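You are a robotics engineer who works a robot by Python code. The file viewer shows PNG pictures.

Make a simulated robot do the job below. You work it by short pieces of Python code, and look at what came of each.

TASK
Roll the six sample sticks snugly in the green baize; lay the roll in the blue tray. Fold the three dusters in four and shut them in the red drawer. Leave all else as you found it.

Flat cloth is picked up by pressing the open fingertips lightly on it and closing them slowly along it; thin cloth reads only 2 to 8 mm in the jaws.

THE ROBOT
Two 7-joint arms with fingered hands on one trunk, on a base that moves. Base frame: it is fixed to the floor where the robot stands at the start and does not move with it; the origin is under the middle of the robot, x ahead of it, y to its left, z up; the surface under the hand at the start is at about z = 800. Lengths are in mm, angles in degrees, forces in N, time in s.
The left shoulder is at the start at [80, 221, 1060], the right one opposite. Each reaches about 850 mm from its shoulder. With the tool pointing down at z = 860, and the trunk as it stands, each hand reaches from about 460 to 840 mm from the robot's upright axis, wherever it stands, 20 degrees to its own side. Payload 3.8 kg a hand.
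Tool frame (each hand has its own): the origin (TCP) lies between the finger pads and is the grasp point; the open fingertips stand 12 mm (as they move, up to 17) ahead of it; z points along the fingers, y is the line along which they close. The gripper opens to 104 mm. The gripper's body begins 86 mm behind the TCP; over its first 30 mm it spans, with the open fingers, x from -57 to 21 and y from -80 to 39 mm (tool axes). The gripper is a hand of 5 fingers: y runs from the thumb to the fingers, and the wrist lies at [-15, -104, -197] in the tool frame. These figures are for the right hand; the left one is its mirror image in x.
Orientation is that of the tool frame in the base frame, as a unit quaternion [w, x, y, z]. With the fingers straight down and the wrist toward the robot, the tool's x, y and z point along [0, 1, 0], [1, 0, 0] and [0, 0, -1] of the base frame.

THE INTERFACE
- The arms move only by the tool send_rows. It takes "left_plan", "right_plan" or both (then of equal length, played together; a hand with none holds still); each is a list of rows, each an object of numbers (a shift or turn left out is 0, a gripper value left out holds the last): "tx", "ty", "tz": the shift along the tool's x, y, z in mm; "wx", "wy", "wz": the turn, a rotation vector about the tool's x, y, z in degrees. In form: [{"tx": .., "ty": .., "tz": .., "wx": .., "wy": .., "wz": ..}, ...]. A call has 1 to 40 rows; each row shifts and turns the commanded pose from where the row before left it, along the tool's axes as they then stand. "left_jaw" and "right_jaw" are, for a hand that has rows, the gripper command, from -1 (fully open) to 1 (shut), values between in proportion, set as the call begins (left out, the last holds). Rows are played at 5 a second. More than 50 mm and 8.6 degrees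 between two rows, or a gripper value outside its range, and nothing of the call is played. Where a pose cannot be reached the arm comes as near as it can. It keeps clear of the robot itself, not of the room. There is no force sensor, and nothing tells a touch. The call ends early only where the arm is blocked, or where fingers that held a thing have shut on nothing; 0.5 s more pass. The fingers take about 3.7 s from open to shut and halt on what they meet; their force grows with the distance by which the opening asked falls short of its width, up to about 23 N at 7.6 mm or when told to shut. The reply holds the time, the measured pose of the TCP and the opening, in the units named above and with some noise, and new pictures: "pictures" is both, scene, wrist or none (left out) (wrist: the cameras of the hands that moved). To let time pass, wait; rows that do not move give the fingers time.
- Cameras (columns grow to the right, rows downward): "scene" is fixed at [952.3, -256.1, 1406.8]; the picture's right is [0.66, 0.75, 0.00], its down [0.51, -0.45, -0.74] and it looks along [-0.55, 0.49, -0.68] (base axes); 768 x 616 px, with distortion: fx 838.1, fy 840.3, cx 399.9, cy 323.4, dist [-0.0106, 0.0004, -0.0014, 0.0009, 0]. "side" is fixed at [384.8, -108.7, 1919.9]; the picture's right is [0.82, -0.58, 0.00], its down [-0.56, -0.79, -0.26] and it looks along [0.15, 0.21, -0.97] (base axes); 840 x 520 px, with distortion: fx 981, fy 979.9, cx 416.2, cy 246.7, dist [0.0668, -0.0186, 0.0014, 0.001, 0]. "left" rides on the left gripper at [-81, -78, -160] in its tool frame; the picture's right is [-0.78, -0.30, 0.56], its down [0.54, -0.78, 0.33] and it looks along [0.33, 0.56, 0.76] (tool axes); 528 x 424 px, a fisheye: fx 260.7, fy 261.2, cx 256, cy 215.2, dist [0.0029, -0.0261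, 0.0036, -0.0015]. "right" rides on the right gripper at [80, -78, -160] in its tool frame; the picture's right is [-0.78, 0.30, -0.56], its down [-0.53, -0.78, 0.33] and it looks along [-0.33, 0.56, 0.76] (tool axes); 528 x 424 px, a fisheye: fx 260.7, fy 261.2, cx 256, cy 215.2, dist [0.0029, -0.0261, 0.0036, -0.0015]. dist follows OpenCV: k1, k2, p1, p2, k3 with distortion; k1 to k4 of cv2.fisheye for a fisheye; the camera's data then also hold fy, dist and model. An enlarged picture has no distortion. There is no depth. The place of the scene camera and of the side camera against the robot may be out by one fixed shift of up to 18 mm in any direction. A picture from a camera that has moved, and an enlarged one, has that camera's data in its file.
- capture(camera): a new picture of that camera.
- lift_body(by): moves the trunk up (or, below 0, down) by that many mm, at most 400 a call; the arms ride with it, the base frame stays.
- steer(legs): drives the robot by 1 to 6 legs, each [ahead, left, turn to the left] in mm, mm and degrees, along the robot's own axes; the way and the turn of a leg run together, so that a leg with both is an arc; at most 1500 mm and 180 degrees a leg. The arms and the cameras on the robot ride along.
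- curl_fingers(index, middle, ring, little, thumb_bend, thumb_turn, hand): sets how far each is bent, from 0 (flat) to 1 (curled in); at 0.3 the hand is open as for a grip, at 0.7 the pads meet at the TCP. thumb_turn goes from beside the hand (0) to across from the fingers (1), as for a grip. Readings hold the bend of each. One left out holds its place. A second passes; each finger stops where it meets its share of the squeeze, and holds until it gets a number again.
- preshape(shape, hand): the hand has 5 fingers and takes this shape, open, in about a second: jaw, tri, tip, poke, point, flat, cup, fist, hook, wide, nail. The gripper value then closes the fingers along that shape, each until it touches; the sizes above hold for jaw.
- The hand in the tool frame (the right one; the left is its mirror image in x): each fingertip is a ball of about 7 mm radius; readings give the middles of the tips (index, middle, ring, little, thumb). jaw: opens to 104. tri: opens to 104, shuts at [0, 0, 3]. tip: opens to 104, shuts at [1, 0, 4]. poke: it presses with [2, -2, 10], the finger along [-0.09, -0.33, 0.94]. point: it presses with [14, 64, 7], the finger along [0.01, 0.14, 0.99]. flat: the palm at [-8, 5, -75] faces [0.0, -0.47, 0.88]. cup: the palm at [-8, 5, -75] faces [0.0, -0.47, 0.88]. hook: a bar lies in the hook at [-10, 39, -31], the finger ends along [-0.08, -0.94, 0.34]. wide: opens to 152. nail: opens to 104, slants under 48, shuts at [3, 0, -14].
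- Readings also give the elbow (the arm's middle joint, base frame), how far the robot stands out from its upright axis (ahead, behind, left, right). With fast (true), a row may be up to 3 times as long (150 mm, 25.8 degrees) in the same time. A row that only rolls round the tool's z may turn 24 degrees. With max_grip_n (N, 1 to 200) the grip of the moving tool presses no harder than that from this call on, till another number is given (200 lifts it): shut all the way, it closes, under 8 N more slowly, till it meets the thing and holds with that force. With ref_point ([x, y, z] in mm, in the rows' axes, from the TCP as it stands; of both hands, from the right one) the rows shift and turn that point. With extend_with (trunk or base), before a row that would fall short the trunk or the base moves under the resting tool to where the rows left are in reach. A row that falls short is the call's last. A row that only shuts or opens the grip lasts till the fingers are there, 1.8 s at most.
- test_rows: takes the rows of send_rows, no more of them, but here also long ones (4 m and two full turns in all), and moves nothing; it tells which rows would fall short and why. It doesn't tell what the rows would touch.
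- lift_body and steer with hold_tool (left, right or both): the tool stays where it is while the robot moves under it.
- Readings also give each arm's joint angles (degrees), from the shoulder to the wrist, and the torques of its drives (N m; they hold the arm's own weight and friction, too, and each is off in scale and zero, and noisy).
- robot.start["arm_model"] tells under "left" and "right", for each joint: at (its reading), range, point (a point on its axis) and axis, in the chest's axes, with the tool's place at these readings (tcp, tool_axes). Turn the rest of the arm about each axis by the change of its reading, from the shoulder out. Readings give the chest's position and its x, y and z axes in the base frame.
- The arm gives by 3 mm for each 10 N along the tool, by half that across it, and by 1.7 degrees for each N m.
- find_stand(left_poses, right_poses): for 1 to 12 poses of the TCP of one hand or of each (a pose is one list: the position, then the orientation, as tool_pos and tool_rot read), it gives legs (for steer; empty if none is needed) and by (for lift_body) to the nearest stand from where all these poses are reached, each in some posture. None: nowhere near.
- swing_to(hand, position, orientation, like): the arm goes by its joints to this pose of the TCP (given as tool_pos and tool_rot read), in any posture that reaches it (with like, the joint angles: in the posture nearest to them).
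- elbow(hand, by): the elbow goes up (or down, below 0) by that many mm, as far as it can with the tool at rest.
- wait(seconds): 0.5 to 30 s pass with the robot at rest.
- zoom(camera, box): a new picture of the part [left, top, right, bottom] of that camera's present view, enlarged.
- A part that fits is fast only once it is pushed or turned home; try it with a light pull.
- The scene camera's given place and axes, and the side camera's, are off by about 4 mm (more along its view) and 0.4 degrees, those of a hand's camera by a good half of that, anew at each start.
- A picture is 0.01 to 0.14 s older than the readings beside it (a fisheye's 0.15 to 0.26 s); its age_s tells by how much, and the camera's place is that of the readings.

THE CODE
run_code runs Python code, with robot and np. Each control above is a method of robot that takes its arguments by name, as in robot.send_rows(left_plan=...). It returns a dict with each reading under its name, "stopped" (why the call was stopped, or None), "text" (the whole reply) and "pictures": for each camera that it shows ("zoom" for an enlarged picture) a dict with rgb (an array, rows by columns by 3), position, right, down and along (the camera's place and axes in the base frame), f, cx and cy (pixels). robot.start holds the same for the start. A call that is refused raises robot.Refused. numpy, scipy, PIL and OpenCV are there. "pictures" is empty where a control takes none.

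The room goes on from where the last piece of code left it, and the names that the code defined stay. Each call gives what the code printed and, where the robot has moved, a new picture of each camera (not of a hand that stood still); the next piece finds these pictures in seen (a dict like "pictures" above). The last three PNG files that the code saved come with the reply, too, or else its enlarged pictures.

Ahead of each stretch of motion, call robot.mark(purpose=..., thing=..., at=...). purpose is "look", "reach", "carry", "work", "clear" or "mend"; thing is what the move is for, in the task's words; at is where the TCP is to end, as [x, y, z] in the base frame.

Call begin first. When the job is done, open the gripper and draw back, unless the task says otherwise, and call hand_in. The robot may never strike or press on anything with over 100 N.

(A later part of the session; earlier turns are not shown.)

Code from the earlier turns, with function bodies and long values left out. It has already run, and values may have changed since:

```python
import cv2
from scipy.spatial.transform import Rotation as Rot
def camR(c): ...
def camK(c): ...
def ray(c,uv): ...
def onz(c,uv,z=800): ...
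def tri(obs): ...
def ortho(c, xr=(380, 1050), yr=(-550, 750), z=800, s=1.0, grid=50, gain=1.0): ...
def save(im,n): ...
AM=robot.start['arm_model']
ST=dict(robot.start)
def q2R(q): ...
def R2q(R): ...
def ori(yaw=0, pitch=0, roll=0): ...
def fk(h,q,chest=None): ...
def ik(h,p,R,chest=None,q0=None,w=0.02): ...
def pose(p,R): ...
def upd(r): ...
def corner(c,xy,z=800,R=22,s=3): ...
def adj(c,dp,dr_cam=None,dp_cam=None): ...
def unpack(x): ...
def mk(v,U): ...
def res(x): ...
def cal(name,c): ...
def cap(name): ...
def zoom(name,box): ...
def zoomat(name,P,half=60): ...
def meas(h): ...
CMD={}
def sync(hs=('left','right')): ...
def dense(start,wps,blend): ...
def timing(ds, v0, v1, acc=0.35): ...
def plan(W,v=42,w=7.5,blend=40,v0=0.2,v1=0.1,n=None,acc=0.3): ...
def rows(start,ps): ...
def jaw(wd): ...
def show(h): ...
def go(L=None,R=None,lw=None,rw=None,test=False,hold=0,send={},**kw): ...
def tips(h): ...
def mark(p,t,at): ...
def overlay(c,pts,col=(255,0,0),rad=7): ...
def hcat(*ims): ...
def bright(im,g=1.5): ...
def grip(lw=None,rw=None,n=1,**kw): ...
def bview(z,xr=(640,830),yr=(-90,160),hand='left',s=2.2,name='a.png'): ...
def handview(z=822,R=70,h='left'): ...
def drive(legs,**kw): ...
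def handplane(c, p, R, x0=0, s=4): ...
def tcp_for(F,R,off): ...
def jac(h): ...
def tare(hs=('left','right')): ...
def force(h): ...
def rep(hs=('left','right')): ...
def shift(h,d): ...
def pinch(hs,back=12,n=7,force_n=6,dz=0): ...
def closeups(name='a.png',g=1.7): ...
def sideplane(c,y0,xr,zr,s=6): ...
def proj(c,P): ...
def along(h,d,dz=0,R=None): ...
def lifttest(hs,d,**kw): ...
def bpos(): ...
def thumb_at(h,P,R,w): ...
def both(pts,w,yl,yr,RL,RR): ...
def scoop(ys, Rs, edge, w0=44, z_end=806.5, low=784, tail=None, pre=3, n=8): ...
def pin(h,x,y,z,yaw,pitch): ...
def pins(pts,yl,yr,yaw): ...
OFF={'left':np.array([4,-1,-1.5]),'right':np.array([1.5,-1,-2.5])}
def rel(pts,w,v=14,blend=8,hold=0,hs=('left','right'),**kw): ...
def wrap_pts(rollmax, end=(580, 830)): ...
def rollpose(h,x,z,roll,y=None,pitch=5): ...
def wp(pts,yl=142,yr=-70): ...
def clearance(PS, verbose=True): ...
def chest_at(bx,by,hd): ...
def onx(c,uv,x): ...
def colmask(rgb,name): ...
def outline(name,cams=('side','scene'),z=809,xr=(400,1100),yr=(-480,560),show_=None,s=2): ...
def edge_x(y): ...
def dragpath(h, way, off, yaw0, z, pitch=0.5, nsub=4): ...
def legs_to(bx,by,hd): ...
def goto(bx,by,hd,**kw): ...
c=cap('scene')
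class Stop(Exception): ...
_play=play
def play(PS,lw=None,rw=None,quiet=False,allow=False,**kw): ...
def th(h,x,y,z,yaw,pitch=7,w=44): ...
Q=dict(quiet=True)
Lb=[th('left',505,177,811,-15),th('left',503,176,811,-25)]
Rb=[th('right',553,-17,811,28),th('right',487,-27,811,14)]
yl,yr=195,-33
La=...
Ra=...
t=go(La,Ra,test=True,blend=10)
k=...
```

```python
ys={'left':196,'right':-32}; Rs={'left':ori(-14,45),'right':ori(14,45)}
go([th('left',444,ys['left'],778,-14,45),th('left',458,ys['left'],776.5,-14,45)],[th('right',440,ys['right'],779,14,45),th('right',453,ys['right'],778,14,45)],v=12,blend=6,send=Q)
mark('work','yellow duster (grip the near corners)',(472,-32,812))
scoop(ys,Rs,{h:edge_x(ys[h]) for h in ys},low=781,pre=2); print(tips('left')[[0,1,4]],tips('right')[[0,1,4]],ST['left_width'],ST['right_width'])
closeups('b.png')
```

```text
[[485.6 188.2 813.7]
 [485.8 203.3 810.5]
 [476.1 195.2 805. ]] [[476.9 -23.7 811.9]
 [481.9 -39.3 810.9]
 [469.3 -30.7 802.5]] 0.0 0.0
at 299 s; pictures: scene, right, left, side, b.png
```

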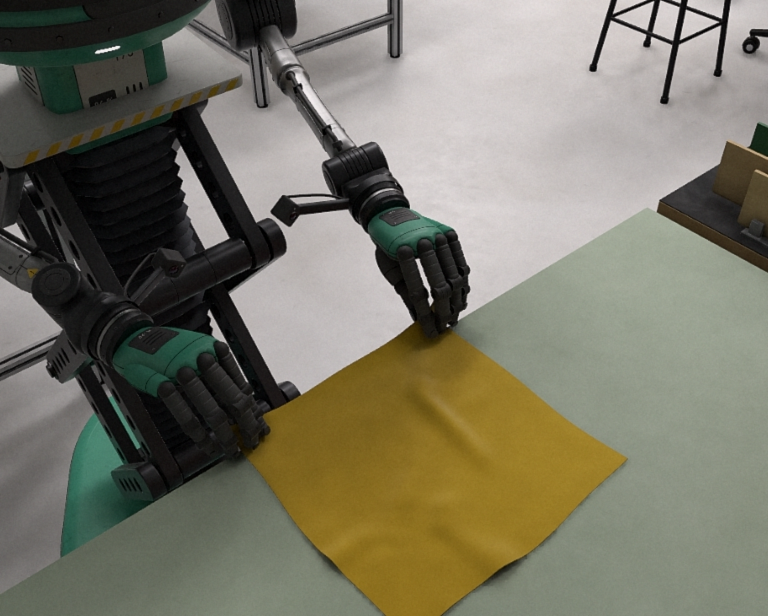

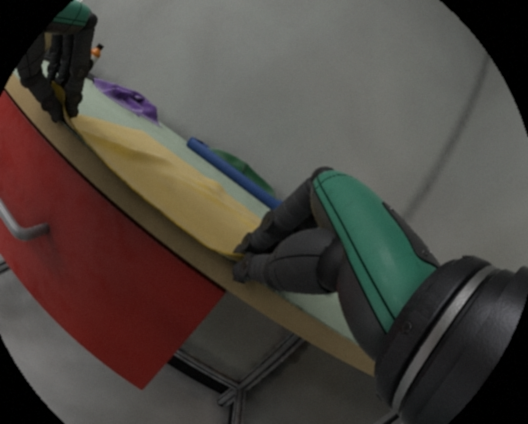

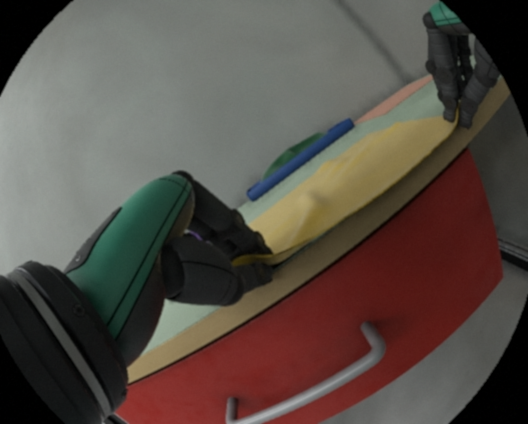

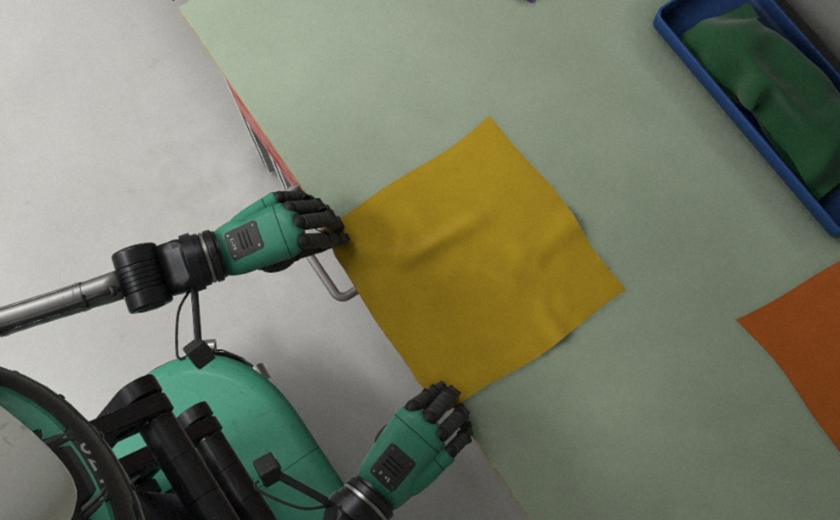

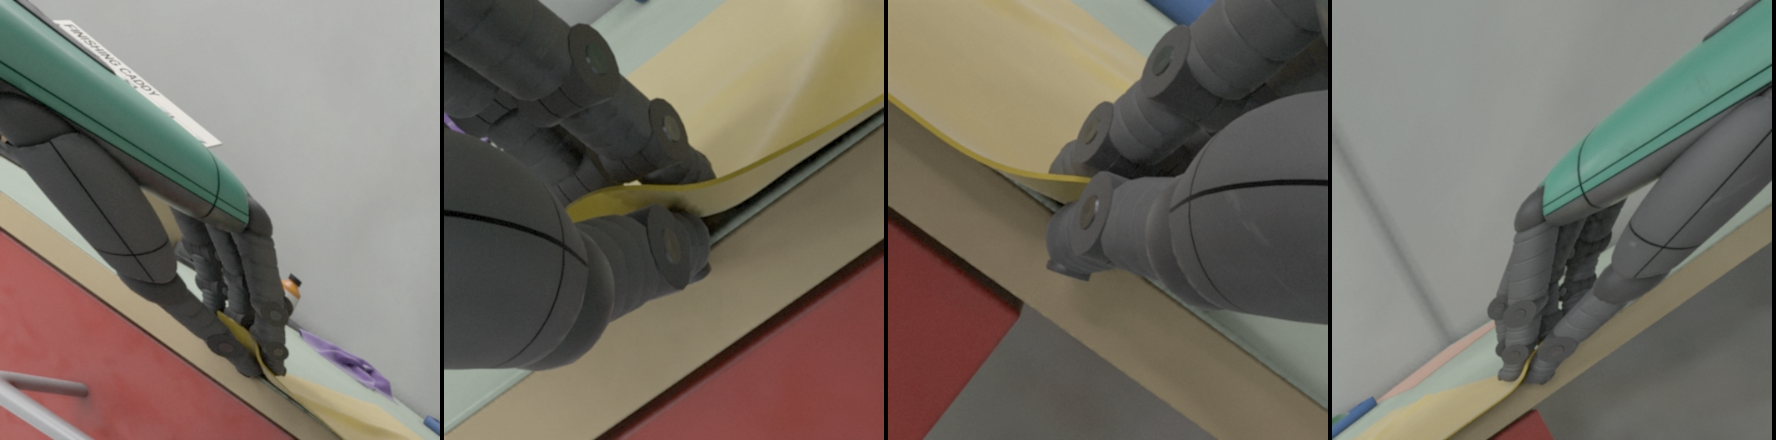

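```python
def pair(cx,cy,z,psi,th_,half=114.2,dl=14):
    # both pinch points (true frame) about a centre; psi heading; th_ turn about the held edge (0 = as scooped, -45 = fingers down)
    out=[]
    for h,sg in(('left',1),('right',-1)):
        Rz=Rot.from_euler('z',psi,degrees=True)
        R=Rz*Rot.from_euler('y',-th_,degrees=True)*ori(-sg*dl,45)
        P=np.array([cx,cy,z],float)+Rz.apply([0,sg*half,0])
        out.append((tcp_for(P+OFF[h],R,(0,0,3.5)),R))
    return out
def pairs(L,**k):
    X=[pair(*a,**k) for a in L]; return [x[0] for x in X],[x[1] for x in X]
seq=[(528,-174,1080,-45,-30),(585,-223,1065,-90,-35),(585,-357,919,-90,-40),(585,-247,820,-90,-10)]
for st in[(200,130,-45),(200,80,-45),(220,60,-50),(220,0,-55),(180,60,-40)]:
    ch=chest_at(*st); print(st)
    for i,h in enumerate(('left','right')):
        q=ST[h+'_joint angles']
        for a in seq:
            p,R=pair(*a)[i]; q,e,el=ik(h,p,R,ch,q); print('  ',h,a,q,round(e,1),el)
        if h=='right':
            for p,R in[th('right',450,-290,780,0,45),pin('right',470,-290,940,0,0),pin('right',590,-290,825,0,-20)]:
                q,e,el=ik(h,p,R,ch,q); print('  fold2',p,q,round(e,1),el)
```

```text
(200, 130, -45)
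   left (528, -174, 1080, -45, -30) [  27.9   11.9   -7.8  138.2   20.5 -103.8   16.7] 0.0 [518.  207.1 951. ]
   left (585, -223, 1065, -90, -35) [ 59.3   5.2  -2.5  73.7  48.3 -97.8 -34.1] 0.0 [ 576.8  103.5 1058.5]
   left (585, -357, 919, -90, -40) [ 79.5  -6.9  -7.1  11.   44.8 -60.8 -55. ] 19.0 [ 554.6   35.1 1155.2]
   left (585, -247, 820, -90, -10) [  63.8    5.2   17.2    4.    69.7  -67.6 -108. ] 29.6 [ 590.3  104.1 1078. ]
   right (528, -174, 1080, -45, -30) [  28.1    4.2  -13.   137.3   11.5 -105.1   14.5] 0.0 [ 155.5 -156.3  946.6]
   right (585, -223, 1065, -90, -35) [  25.9  -19.6  -32.7  124.   -50.7 -113.    35.7] 0.0 [231.  -50.9 960.5]
   right (585, -357, 919, -90, -40) [ 19.4 -10.4 -10.6 109.7 -30.5 -87.1  38.7] 0.0 [177.7 -75.4 933.4]
   right (585, -247, 820, -90, -10) [  2.9   3.3 -44.  100.7 -69.  -77.5  80.9] 0.0 [ 76.4 -50.8 909.9]
  fold2 [ 470.2 -291.   800.5] [  4.4  36.1 -26.2  94.  -48.5  21.3  77.2] 0.0 [ -31.2 -176.7  959.3]
  fold2 [ 471.5 -291.   941. ] [  32.1   24.4  -21.3  110.4 -135.    87.4  170. ] 0.0 [  91.6 -228.7  975.3]
  fold2 [ 592.7 -291.   825.8] [  55.5   -0.4  -37.1   52.9 -147.6   80.1  163.9] 0.0 [ 249.7 -202.1 1036.3]
(200, 80, -45)
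   left (528, -174, 1080, -45, -30) [ 26.   32.5  -3.2 142.   40.5 -99.1  28.5] 12.2 [572.8 242.6 983.5]
   left (585, -223, 1065, -90, -35) [ 54.1  18.1  -8.8  84.4  62.5 -96.2 -27.8] 0.0 [ 603.5  113.2 1043.3]
   left (585, -357, 919, -90, -40) [ 68.8   1.  -18.3  32.8  54.1 -71.5 -47.6] 0.0 [ 570.5   18.  1100.2]
   left (585, -247, 820, -90, -10) [ 28.7   6.9   5.4  65.6  75.  -68.3 -80.1] 0.0 [508.3 140.6 950.3]
   right (528, -174, 1080, -45, -30) [  22.1  -10.1  -19.3  142.    -5.3 -108.5    6.5] 0.9 [ 187.7 -131.7  938.5]
   right (585, -223, 1065, -90, -35) [  20.1  -21.   -42.   126.4  -57.  -113.    39.1] 8.9 [217.8 -73.4 952.9]
   right (585, -357, 919, -90, -40) [ 14.  -11.9 -17.3 114.9 -35.3 -89.8  42. ] 0.0 [166.4 -98.7 927.4]
   right (585, -247, 820, -90, -10) [  1.8   1.9 -50.7 100.3 -72.4 -83.4  83. ] 0.0 [ 77.8 -88.3 910. ]
  fold2 [ 470.2 -291.   800.5] [  39.9   55.6  -83.7  101.  -106.4  -24.6  158.4] 0.1 [ -15.  -332.4 1050.1]
  fold2 [ 471.5 -291.   941. ] [  25.7   14.9  -19.6  117.6 -145.2   93.8  170. ] 0.0 [ 109.3 -232.3  947.2]
  fold2 [ 592.7 -291.   825.8] [  48.1   -4.4  -33.3   62.5 -156.5   84.9  167.1] 0.0 [ 245.9 -222.  1008.9]
(220, 60, -50)
   left (528, -174, 1080, -45, -30) [-19.   90.8  38.1 142.   74.5 -61.7  52.7] 44.1 [ 654.8  343.1 1214.4]
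   left (585, -223, 1065, -90, -35) [-62.  116.5  66.7  97.8 128.  -44.8 -28.5] 0.0 [ 696.6  226.2 1253.3]
   left (585, -357, 919, -90, -40) [-64.  145.   41.6  82.4 162.  -19.1 -51.5] 47.2 [ 682.    91.  1273.1]
   left (585, -247, 820, -90, -10) [-64.  145.   11.1  94.7  88.3  42.5  15. ] 45.9 [ 687.7  102.1 1263.7]
   right (528, -174, 1080, -45, -30) [  18.9  -18.   -24.5  142.   -11.4 -109.5    0.5] 6.6 [ 209.1 -109.   944.1]
   right (585, -223, 1065, -90, -35) [  16.7  -21.   -49.2  128.3  -57.7 -113.    39.8] 12.7 [214.8 -79.2 948.3]
   right (585, -357, 919, -90, -40) [ 11.6 -12.1 -23.5 116.7 -35.6 -90.4  42.4] 0.0 [ 165.5 -102.8  925.2]
   right (585, -247, 820, -90, -10) [  1.3   2.7 -56.7 101.2 -72.9 -84.4  83.3] 0.0 [ 78.5 -94.3 909.9]
  fold2 [ 470.2 -291.   800.5] [  0.8  35.7 -33.2 102.5 -52.5  15.5  77.1] 0.0 [ -44.9 -209.1  955.3]
  fold2 [ 471.5 -291.   941. ] [  25.3   12.5  -24.1  119.5 -146.3   94.7  170. ] 0.0 [ 112.2 -232.7  943.1]
  fold2 [ 592.7 -291.   825.8] [  45.9   -7.3  -37.2   65.6 -157.2   86.1  167.9] 0.0 [ 245.6 -226.6 1002. ]
(220, 0, -55)
   left (528, -174, 1080, -45, -30) [-27.9  61.2  59.7 142.   87.4 -80.   26.8] 73.7 [ 611.9  297.9 1095.7]
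   left (585, -223, 1065, -90, -35) [-46.6  95.8  55.1 110.7 121.7 -50.6 -26.9] 0.0 [ 687.4  224.  1223.4]
   left (585, -357, 919, -90, -40) [-64.  135.5  40.1  83.5 159.1 -27.  -52.7] 0.0 [ 700.3   35.  1262.2]
   left (585, -247, 820, -90, -10) [-64.  102.3  34.  110.4 162.   -8.9 -88.1] 79.4 [ 699.1  195.9 1208.8]
   right (528, -174, 1080, -45, -30) [  13.5  -21.   -41.5  142.   -20.8 -108.9    4.6] 7.4 [ 194.  -130.3  944. ]
   right (585, -223, 1065, -90, -35) [  12.2  -21.   -63.2  127.3  -60.5 -113.    46.2] 25.3 [ 190.6 -114.2  943.9]
   right (585, -357, 919, -90, -40) [  8.8 -12.4 -36.7 117.2 -39.6 -93.7  48.2] 0.0 [ 148.2 -139.2  924.2]
   right (585, -247, 820, -90, -10) [  3.4  -0.8 -68.8  96.5 -73.9 -90.9  85.8] 0.0 [  85.5 -134.3  911.4]
  fold2 [ 470.2 -291.   800.5] [ 41.3  46.7 -90.9 105.9 -94.9 -22.7 139.6] 0.0 [ -25.4 -367.  1024.4]
  fold2 [ 471.5 -291.   941. ] [ 139.     8.9 -145.   115.9  -34.3    4.1  170. ] 28.8 [ 163.1 -351.2 1388.6]
  fold2 [ 592.7 -291.   825.8] [ 107.6  -18.6 -145.    61.9  -31.7   33.7  170. ] 20.2 [ 301.2 -309.2 1239.5]
(180, 60, -40)
   left (528, -174, 1080, -45, -30) [ 24.9  31.5  -3.2 141.   41.3 -95.1  24.1] 0.0 [531.7 253.2 978.7]
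   left (585, -223, 1065, -90, -35) [ 58.3  14.5 -10.3  77.   62.4 -96.7 -32.9] 0.0 [ 578.8  104.6 1057.5]
   left (585, -357, 919, -90, -40) [ 79.7  -5.2 -17.   11.2  56.1 -66.8 -58.8] 4.5 [ 544.3   -1.1 1154.9]
   left (585, -247, 820, -90, -10) [  63.3    7.4    6.1    4.    79.3  -74.1 -109.1] 32.5 [ 573.7   73.2 1077.1]
   right (528, -174, 1080, -45, -30) [  18.8  -20.4  -20.   142.   -19.1 -107.7   -0.9] 6.1 [ 204.1 -100.7  947.7]
   right (585, -223, 1065, -90, -35) [  19.3  -21.   -42.4  126.   -60.6 -113.    41.7] 13.5 [208.3 -88.8 951.6]
   right (585, -357, 919, -90, -40) [ 12.6 -12.1 -17.  116.6 -38.5 -91.3  44.6] 0.0 [ 157.7 -115.9  926. ]
   right (585, -247, 820, -90, -10) [  2.1  -0.2 -49.8  98.5 -74.1 -87.1  84.4] 0.0 [  80.8 -111.4  910.7]
  fold2 [ 470.2 -291.   800.5] [ 28.7  56.1 -72.7 104.1 -99.7 -23.5 147.7] 0.0 [ -20.9 -353.4 1036.5]
  fold2 [ 471.5 -291.   941. ] [  22.    10.9  -16.   120.6 -151.5   96.4  170. ] 0.0 [ 117.  -235.   936.1]
  fold2 [ 592.7 -291.   825.8] [  45.1   -4.8  -28.    65.4 -161.8   86.7  168.3] 0.0 [ 245.  -231.   999.1]
at 299 s; pictures: none, as the robot has not moved
```

```python
def margin(h,q):
    rg=np.array(AM[h]['range']); m=np.minimum(q-rg[:,0],rg[:,1]-q); m[3]=min(q[3]-12,rg[3,1]-q[3]); return m.min()
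def ikc(h,p,R,ch,q0):
    q,e,el=ik(h,p,R,ch,q0); return q,(margin(h,q) if e<0.5 else -e),el
import itertools,time
t0=time.time(); res=[]
seq=[(585,-223,1062,-90,-12),(585,-290,990,-90,-22),(585,-357,919,-90,-30),(585,-247,820,-90,-10)]
for st in itertools.product((150,190,230),(60,110,160,210),(-45,-55,-65,-75)):
    ch=chest_at(*st); ms=[]
    for i,h in enumerate(('left','right')):
        q=np.array([40,12,-10,100,40,-90,-20.]) if h=='left' else np.array([25,0,-15,115,-30,-90,30.]); m_=[]
        for a in seq:
            p,R=pair(*a)[i]; q,m,el=ikc(h,p,R,ch,q); m_.append(round(m))
        ms.append(m_)
    res.append((min(min(m) for m in ms),st,ms))
res.sort(key=lambda r:-r[0])
for r_ in res[:12]: print(r_)
print(time.time()-t0)
```

```text
(16, (230, 160, -55), [[33, 31, 26, 26], [16, 19, 21, 29]])
(12, (230, 210, -65), [[35, 36, 30, 28], [12, 13, 14, 24]])
(11, (230, 110, -55), [[28, 33, 29, 26], [11, 19, 21, 29]])
(11, (230, 160, -65), [[29, 34, 33, 27], [11, 13, 15, 25]])
(10, (190, 110, -55), [[27, 33, 30, 29], [10, 14, 17, 23]])
(10, (230, 110, -65), [[23, 29, 34, 25], [10, 14, 16, 25]])
(8, (230, 60, -65), [[17, 23, 31, 23], [8, 14, 16, 25]])
(8, (230, 110, -45), [[30, 26, 20, 24], [8, 15, 25, 32]])
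(7, (190, 60, -55), [[22, 28, 33, 29], [7, 13, 16, 22]])
(7, (190, 160, -55), [[32, 33, 7, 29], [12, 14, 17, 24]])
(6, (150, 60, -45), [[25, 32, 18, 30], [6, 13, 17, 20]])
(6, (190, 110, -45), [[30, 28, 6, 26], [9, 19, 22, 27]])
39.475669622421265
at 299 s; pictures: none, as the robot has not moved
```

```python
for h in CMD: print(h,CMD[h][0]+CMD[h][1].apply([0,0,3.5])-OFF[h])
L,R=pairs([(478,82,836,-1,-2),(510,98,935,-9,-12),(585,144,1080,-35,-12)],half=114.0)
clearance(plan({'left':L,'right':R},blend=30))
t=go(L,R,test=True,v=30,blend=30)
if 'short' not in t:
    mark('work','yellow duster (lift to fold)',R[-1][0])
    go(L,R,v=30,blend=30,send=Q); print(ST['left_width'],ST['right_width'])
```

```text
left [476.8 194.6 811.4]
right [472.1 -30.6 811.4]
{'left': array([166., 165.,  94., 103.,  82.,  21.,  51.]), 'right': array([171., 172., 100., 102.,  81.,  33.,  50.]), 'between': 149}
14 every row is in reach
left fingertips at the last pose, as now bent (base frame): [[655.0, 227.0, 1081.0], [664.0, 242.0, 1078.0], [675.0, 257.0, 1079.0], [684.0, 271.0, 1090.0], [652.0, 240.0, 1075.0]]
right fingertips at the last pose, as now bent (base frame): [[530.0, 54.0, 1078.0], [524.0, 40.0, 1076.0], [511.0, 25.0, 1077.0], [500.0, 13.0, 1087.0], [518.0, 53.0, 1071.0]]
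0.0 0.0
at 303 s; pictures: scene, right, left, side
```

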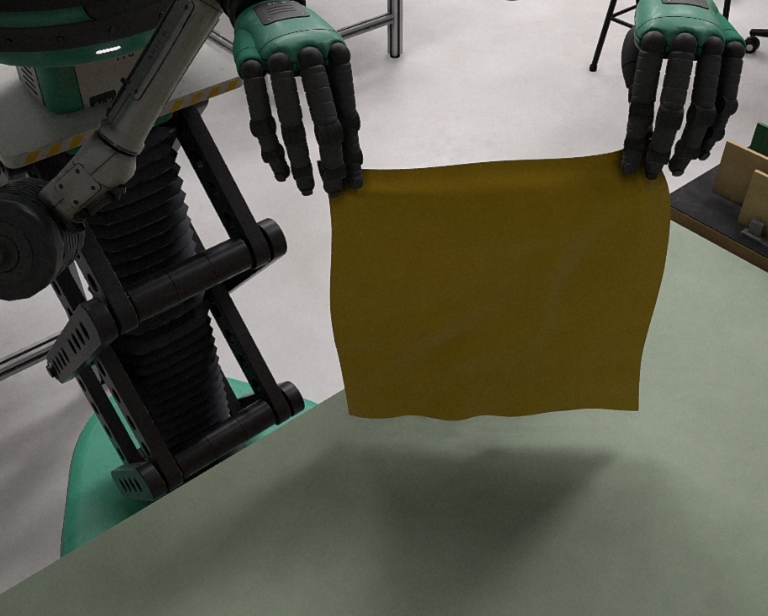

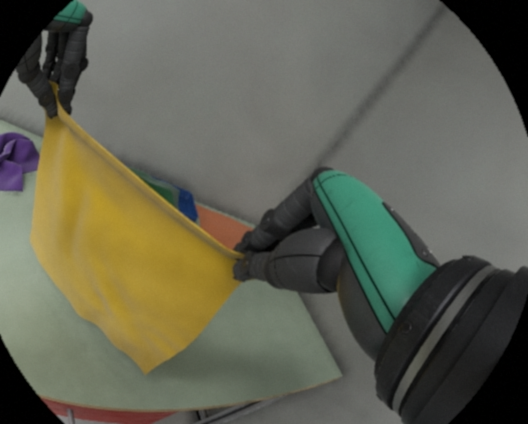

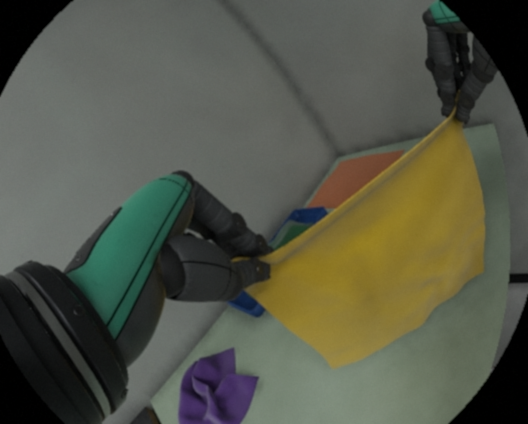

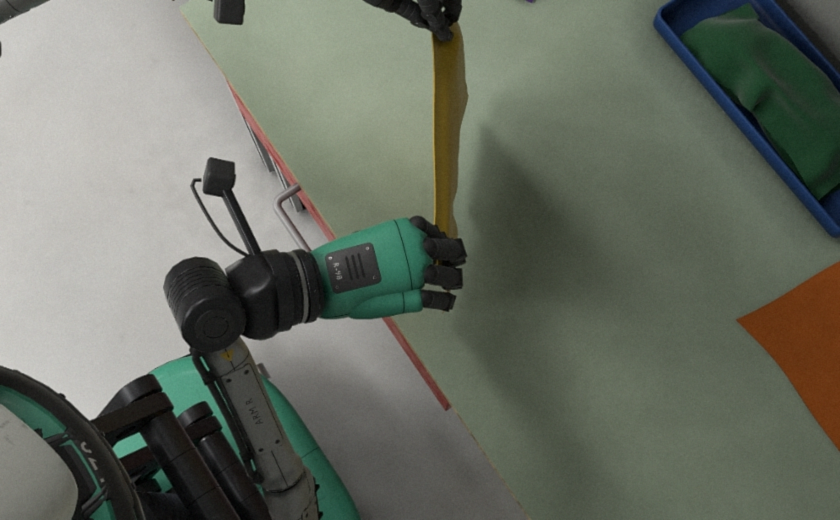

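```python
def pinpos(h,true=True):
    p,R=meas(h); return p+R.apply([0,0,3.5])-(OFF[h] if true else 0)
mark('carry','yellow duster (turn it a quarter)',(471,-223,1080))
goto(225,150,-55)
print(pinpos('left'),pinpos('right'))
```

```text
base [224.0, 150.3, -55.3] chest [222.4, 155.3, 1206.2] [620.0, 340.0, 520.0, 350.0] [('left', array([ 700.7, -226.5, 1081. ])), ('right', array([ 474.6, -224.7, 1080.3]))]
[ 696.1 -227.3 1079.6] [ 473.7 -225.5 1079.9]
at 306 s; pictures: scene, right, left, side
```

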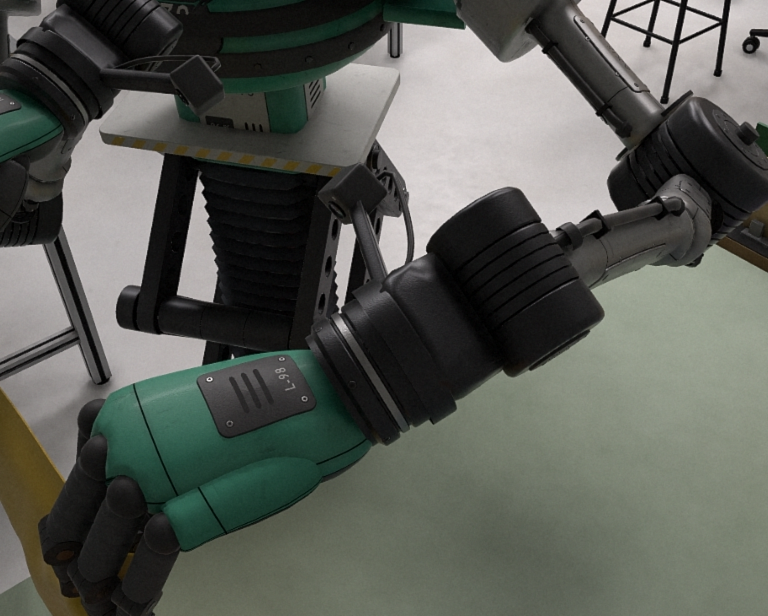

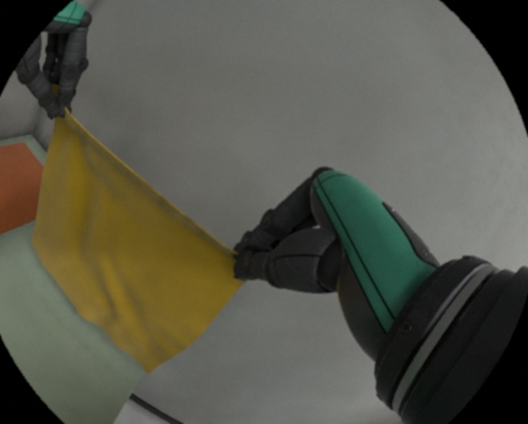

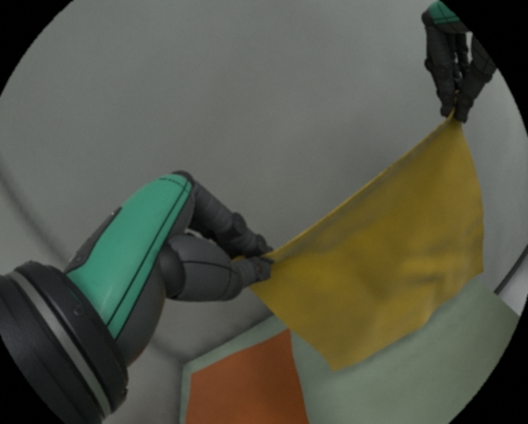

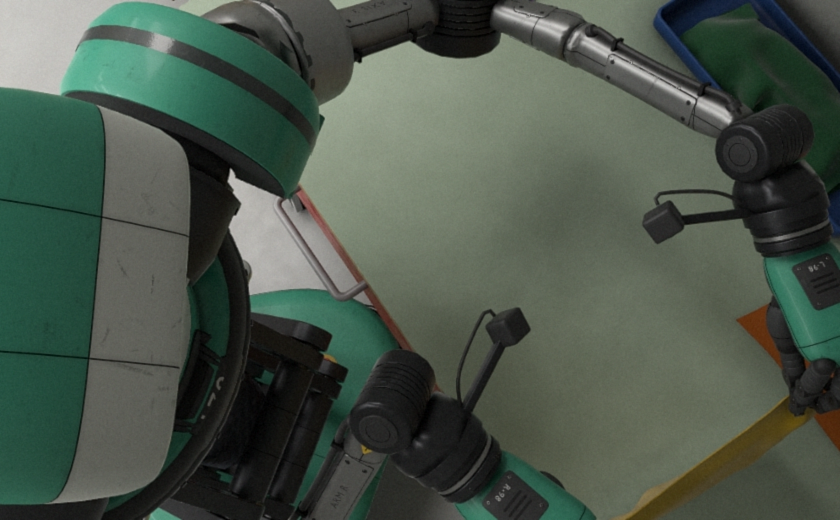

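```python
OFF0={'left':np.array([4.,-1,-1.5]),'right':np.array([1.5,-1,-2.5])}
def setoff():
    Rz=Rot.from_euler('z',ST['robot x, y, heading'][2],degrees=True)
    for h in OFF0: OFF[h]=Rz.apply(OFF0[h])
setoff()
_drive=drive
def drive(legs,**kw):
    r=_drive(legs,**kw); setoff()
    if r.get('stopped'): raise Stop(r['stopped'])
    return r
cl=cap('left'); cr=cap('right')
print(tri([(cl,(331,368)),(cr,(32,241))]),tri([(cl,(484,270)),(cr,(148,373))]))
print(pinpos('left'),pinpos('right'), np.linalg.norm(pinpos('left')-pinpos('right')))
print([onz(cr,uv,807) for uv in[(146,375),(115,420)]])
```

```text
(array([ 735.5, -269.7,  838.6]), [0.9, 0.9]) (array([ 471.2, -228.6,  840.5]), [0.2, 0.2])
[ 698.6 -224.5 1079.6] [ 475.2 -224.7 1079.9] 223.4406777315543
[array([ 468.5, -240.6,  807. ]), array([ 475.8, -146.3,  807. ])]
at 308 s; pictures: none, as the robot has not moved
```

```python
cl=cap('left'); cr=cap('right')
def corner_near(c,name,uv,r=14):
    m=colmask(c['rgb'],name); cs,_=cv2.findContours(m,cv2.RETR_EXTERNAL,cv2.CHAIN_APPROX_NONE); big=max(cs,key=cv2.contourArea); P=big[:,0].astype(float); cen=P.mean(0)
    d=np.array(uv)-cen; d/=np.linalg.norm(d); S=P[np.linalg.norm(P-uv,axis=1)<r]; return tuple(S[np.argmax(S@d)]+0.5*d) if len(S) else None
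save(hcat(cv2.resize(cl['rgb'],None,fx=1.7,fy=1.7),cv2.resize(cr['rgb'],None,fx=1.7,fy=1.7)),'a.png')
pts=[corner_near(cl,'yellow',(331,368),25),corner_near(cr,'yellow',(32,241),25),corner_near(cl,'yellow',(484,270),25),corner_near(cr,'yellow',(148,373),25)]; print(pts)
```

```text
[(np.float64(331.7772833430846), np.float64(372.4476575596731)), (np.float64(51.500098281947935), np.float64(242.9900867619521)), (np.float64(462.49541439389856), np.float64(265.06756166308)), (np.float64(146.15651746460523), np.float64(372.4748708069292))]
at 308 s; pictures: a.png
```

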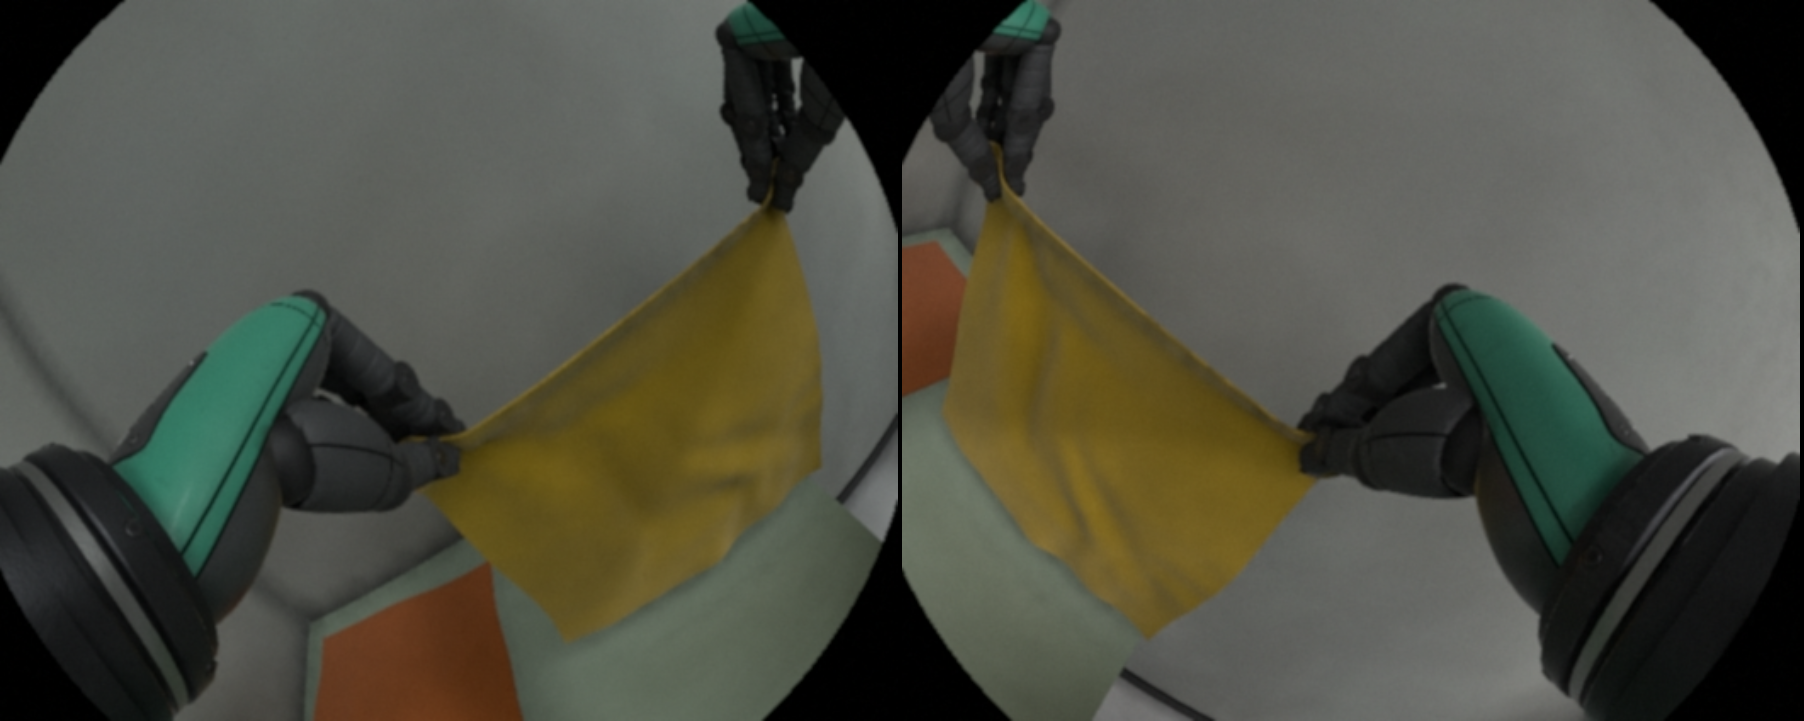

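```python
print(tri([(cl,(334,377)),(cr,(24.7,242.4))]),tri([(cl,(482.4,274.7)),(cr,(144.7,375.3))]))
print([onz(cl,uv,807) for uv in[(492,294),(516,316)]],[onz(cr,uv,807) for uv in[(144,376),(113,422)]])
```

```text
(array([ 735.7, -250.9,  844.9]), [0.5, 0.5]) (array([ 472.1, -230.5,  827. ]), [1.5, 1.5])
[array([ 476.9, -203.1,  807. ]), array([ 478.3, -141.1,  807. ])] [array([ 470.4, -237. ,  807. ]), array([ 476.8, -141.7,  807. ])]
at 308 s; pictures: none, as the robot has not moved
```

```python
def two(xr,xl,y,z,th_,psi=-90,dyl=0,dzl=0,dl=14):
    # right hand near (xr), left hand far (xl); heading psi=-90
    out=[]
    for h,sg,P in(('left',1,(xl,y+dyl,z+dzl)),('right',-1,(xr,y,z))):
        R=Rot.from_euler('z',psi,degrees=True)*Rot.from_euler('y',-th_,degrees=True)*ori(-sg*dl,45)
        out.append((tcp_for(np.array(P,float)+OFF[h],R,(0,0,3.5)),R))
    return out
def twos(L):
    X=[two(*a[0],**a[1]) for a in L]; return [x[0] for x in X],[x[1] for x in X]
xr,xl=472,696
L,R=twos([((xr,xl,-207,1062,-13),dict(dzl=-9)),((xr,xl,-241,1035,-17),dict(dzl=-9)),((xr-2,xl-2,-359,921,-28),dict(dzl=-9))])
t=go(L,R,test=True,v=18,blend=12)
if 'short' not in t:
    mark('work','yellow duster (first fold)',R[-1][0])
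    go(L,R,v=18,blend=12,send=Q); print(pinpos('left'),pinpos('right'))
    k=dict(xr=(420,780),yr=(-440,-170),z=809,s=2,gain=1.5,grid=20)
    save(hcat(ortho(cap('left'),**k),ortho(cap('right'),**k),ortho(cap('side'),**k)),'a.png')
```

```text
16 every row is in reach
left fingertips at the last pose, as now bent (base frame): [[686.0, -366.0, 913.0], [702.0, -368.0, 910.0], [722.0, -368.0, 912.0], [738.0, -369.0, 922.0], [695.0, -360.0, 911.0]]
right fingertips at the last pose, as now bent (base frame): [[477.0, -365.0, 920.0], [461.0, -366.0, 916.0], [441.0, -365.0, 917.0], [425.0, -367.0, 928.0], [468.0, -355.0, 916.0]]
[ 692.2 -357.9  915.9] [ 471.7 -358.4  923. ]
at 311 s; pictures: scene, right, left, side, a.png
```

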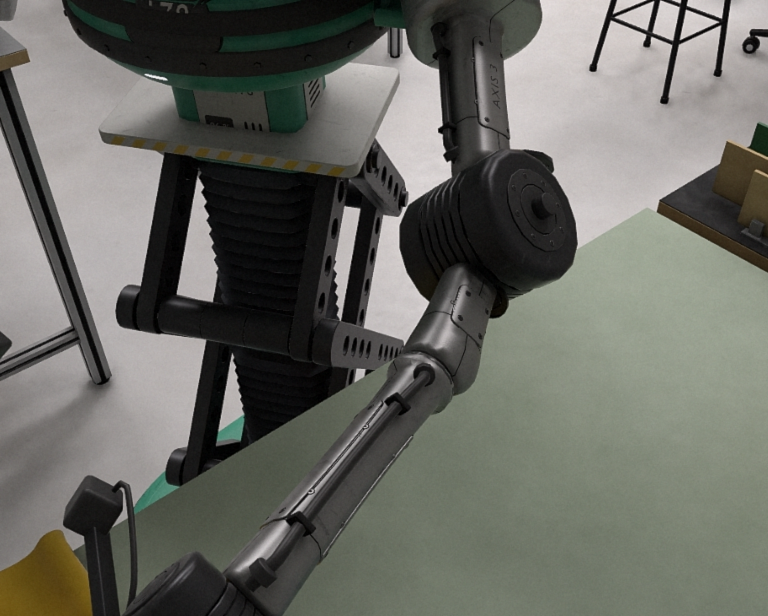

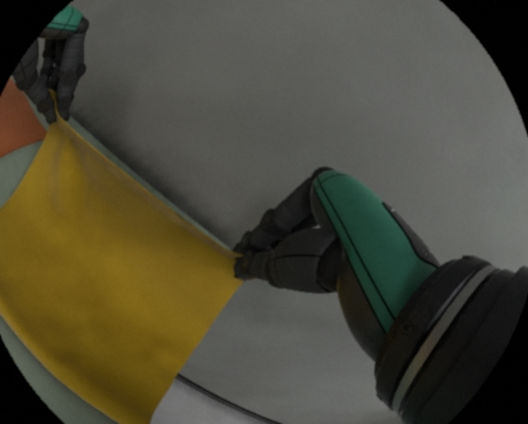

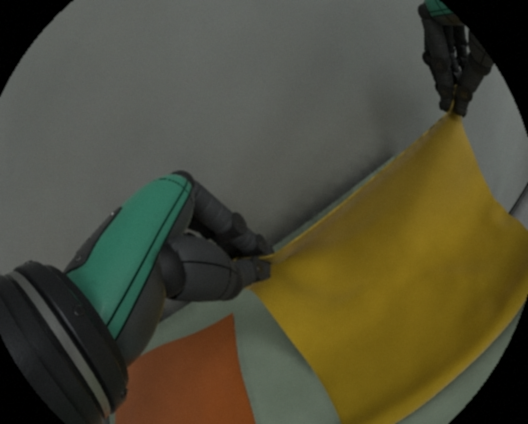

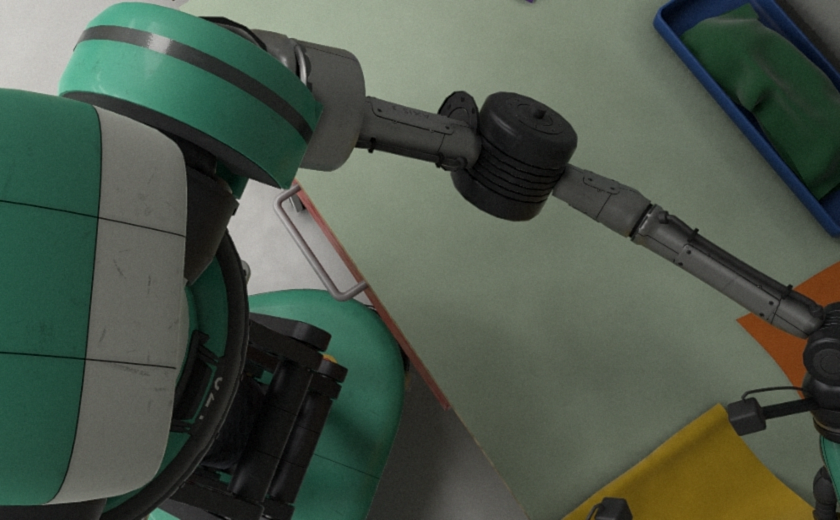

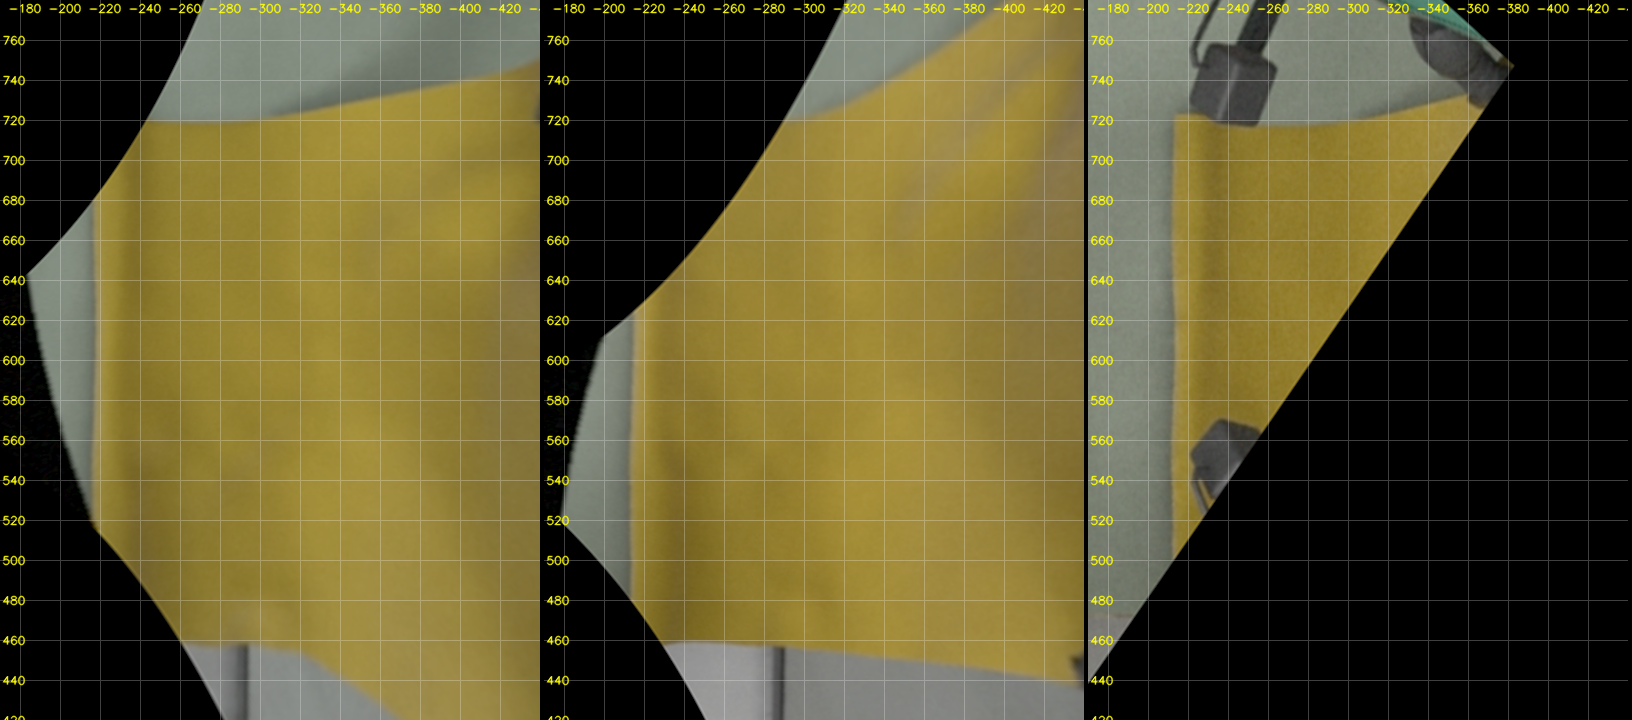

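```python
z1=zoom('scene',[0,510,130,616]); z2=zoom('side',[660,370,780,460])
save(bright(hcat(z1['rgb'],z2['rgb']),1.6),'a.png')
save(hcat(sideplane_x:=np.zeros((1,1,3),np.uint8),bright(zoom('right',[90,350,200,424])['rgb'],1.6)),'b.png') if False else None
print(onz(z1,(325,120),809),onz(z1,(325,120),822))
```

```text
[ 448.3 -213.8  809. ] [ 458.9 -214.9  822. ]
at 311 s; pictures: a.png
```

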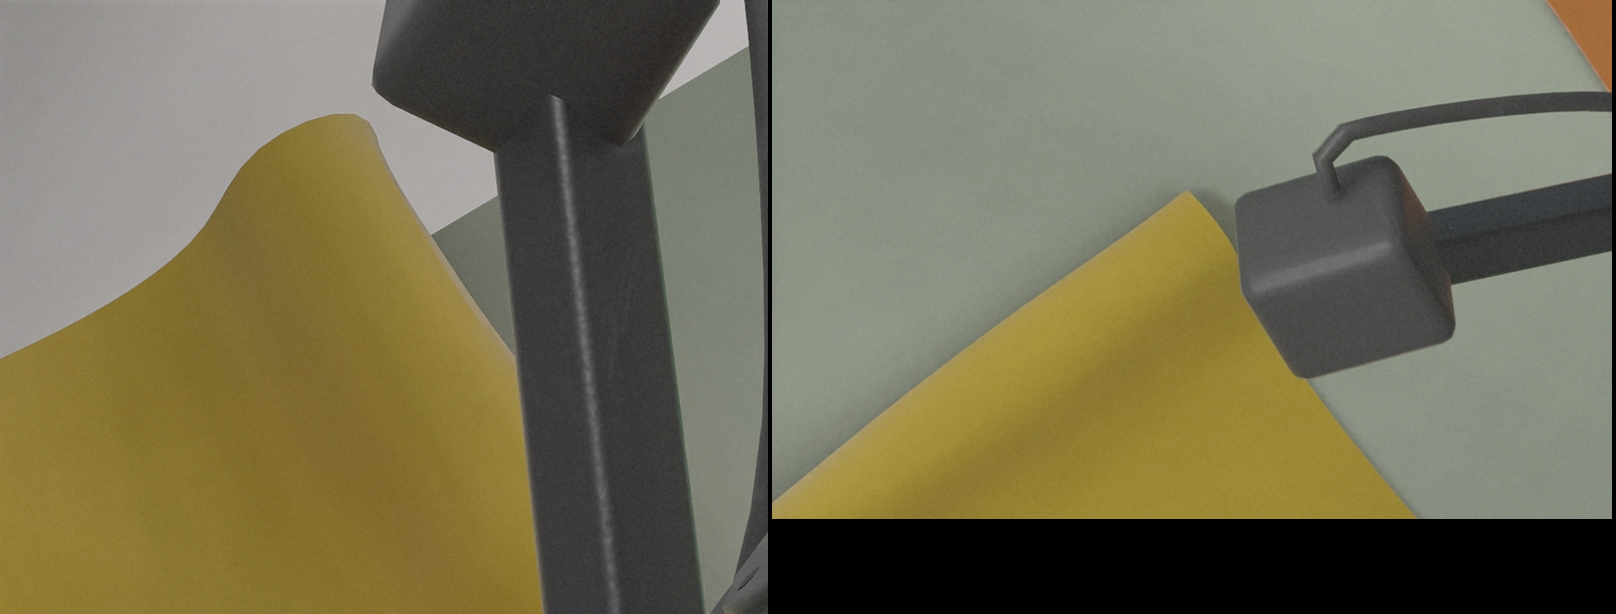

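```python
L,R=twos([((xr-1,xl-1,-250,1020,-18),dict(dzl=-10)),((xr,xl,-200,1064,-13),dict(dzl=-10))])
t=go(L,R,test=True,v=20,blend=20)
if 'short' not in t:
    mark('mend','yellow duster (free the tucked edge)',R[-1][0])
    go(L,R,v=20,blend=20,acc=0.2,send=Q); print(pinpos('left'),pinpos('right'))
    time.sleep(2.0)
    cl=cap('left'); cr=cap('right'); save(hcat(cv2.resize(cl['rgb'],None,fx=1.7,fy=1.7),cv2.resize(cr['rgb'],None,fx=1.7,fy=1.7)),'a.png')
```

```text
14 every row is in reach
left fingertips at the last pose, as now bent (base frame): [[687.0, -206.0, 1055.0], [704.0, -209.0, 1053.0], [724.0, -208.0, 1055.0], [740.0, -207.0, 1065.0], [697.0, -201.0, 1053.0]]
right fingertips at the last pose, as now bent (base frame): [[479.0, -206.0, 1064.0], [463.0, -208.0, 1061.0], [443.0, -206.0, 1062.0], [426.0, -205.0, 1073.0], [470.0, -198.0, 1059.0]]
[ 694.1 -198.7 1056. ] [ 472.1 -199.  1065.8]
at 317 s; pictures: scene, right, left, side, a.png
```

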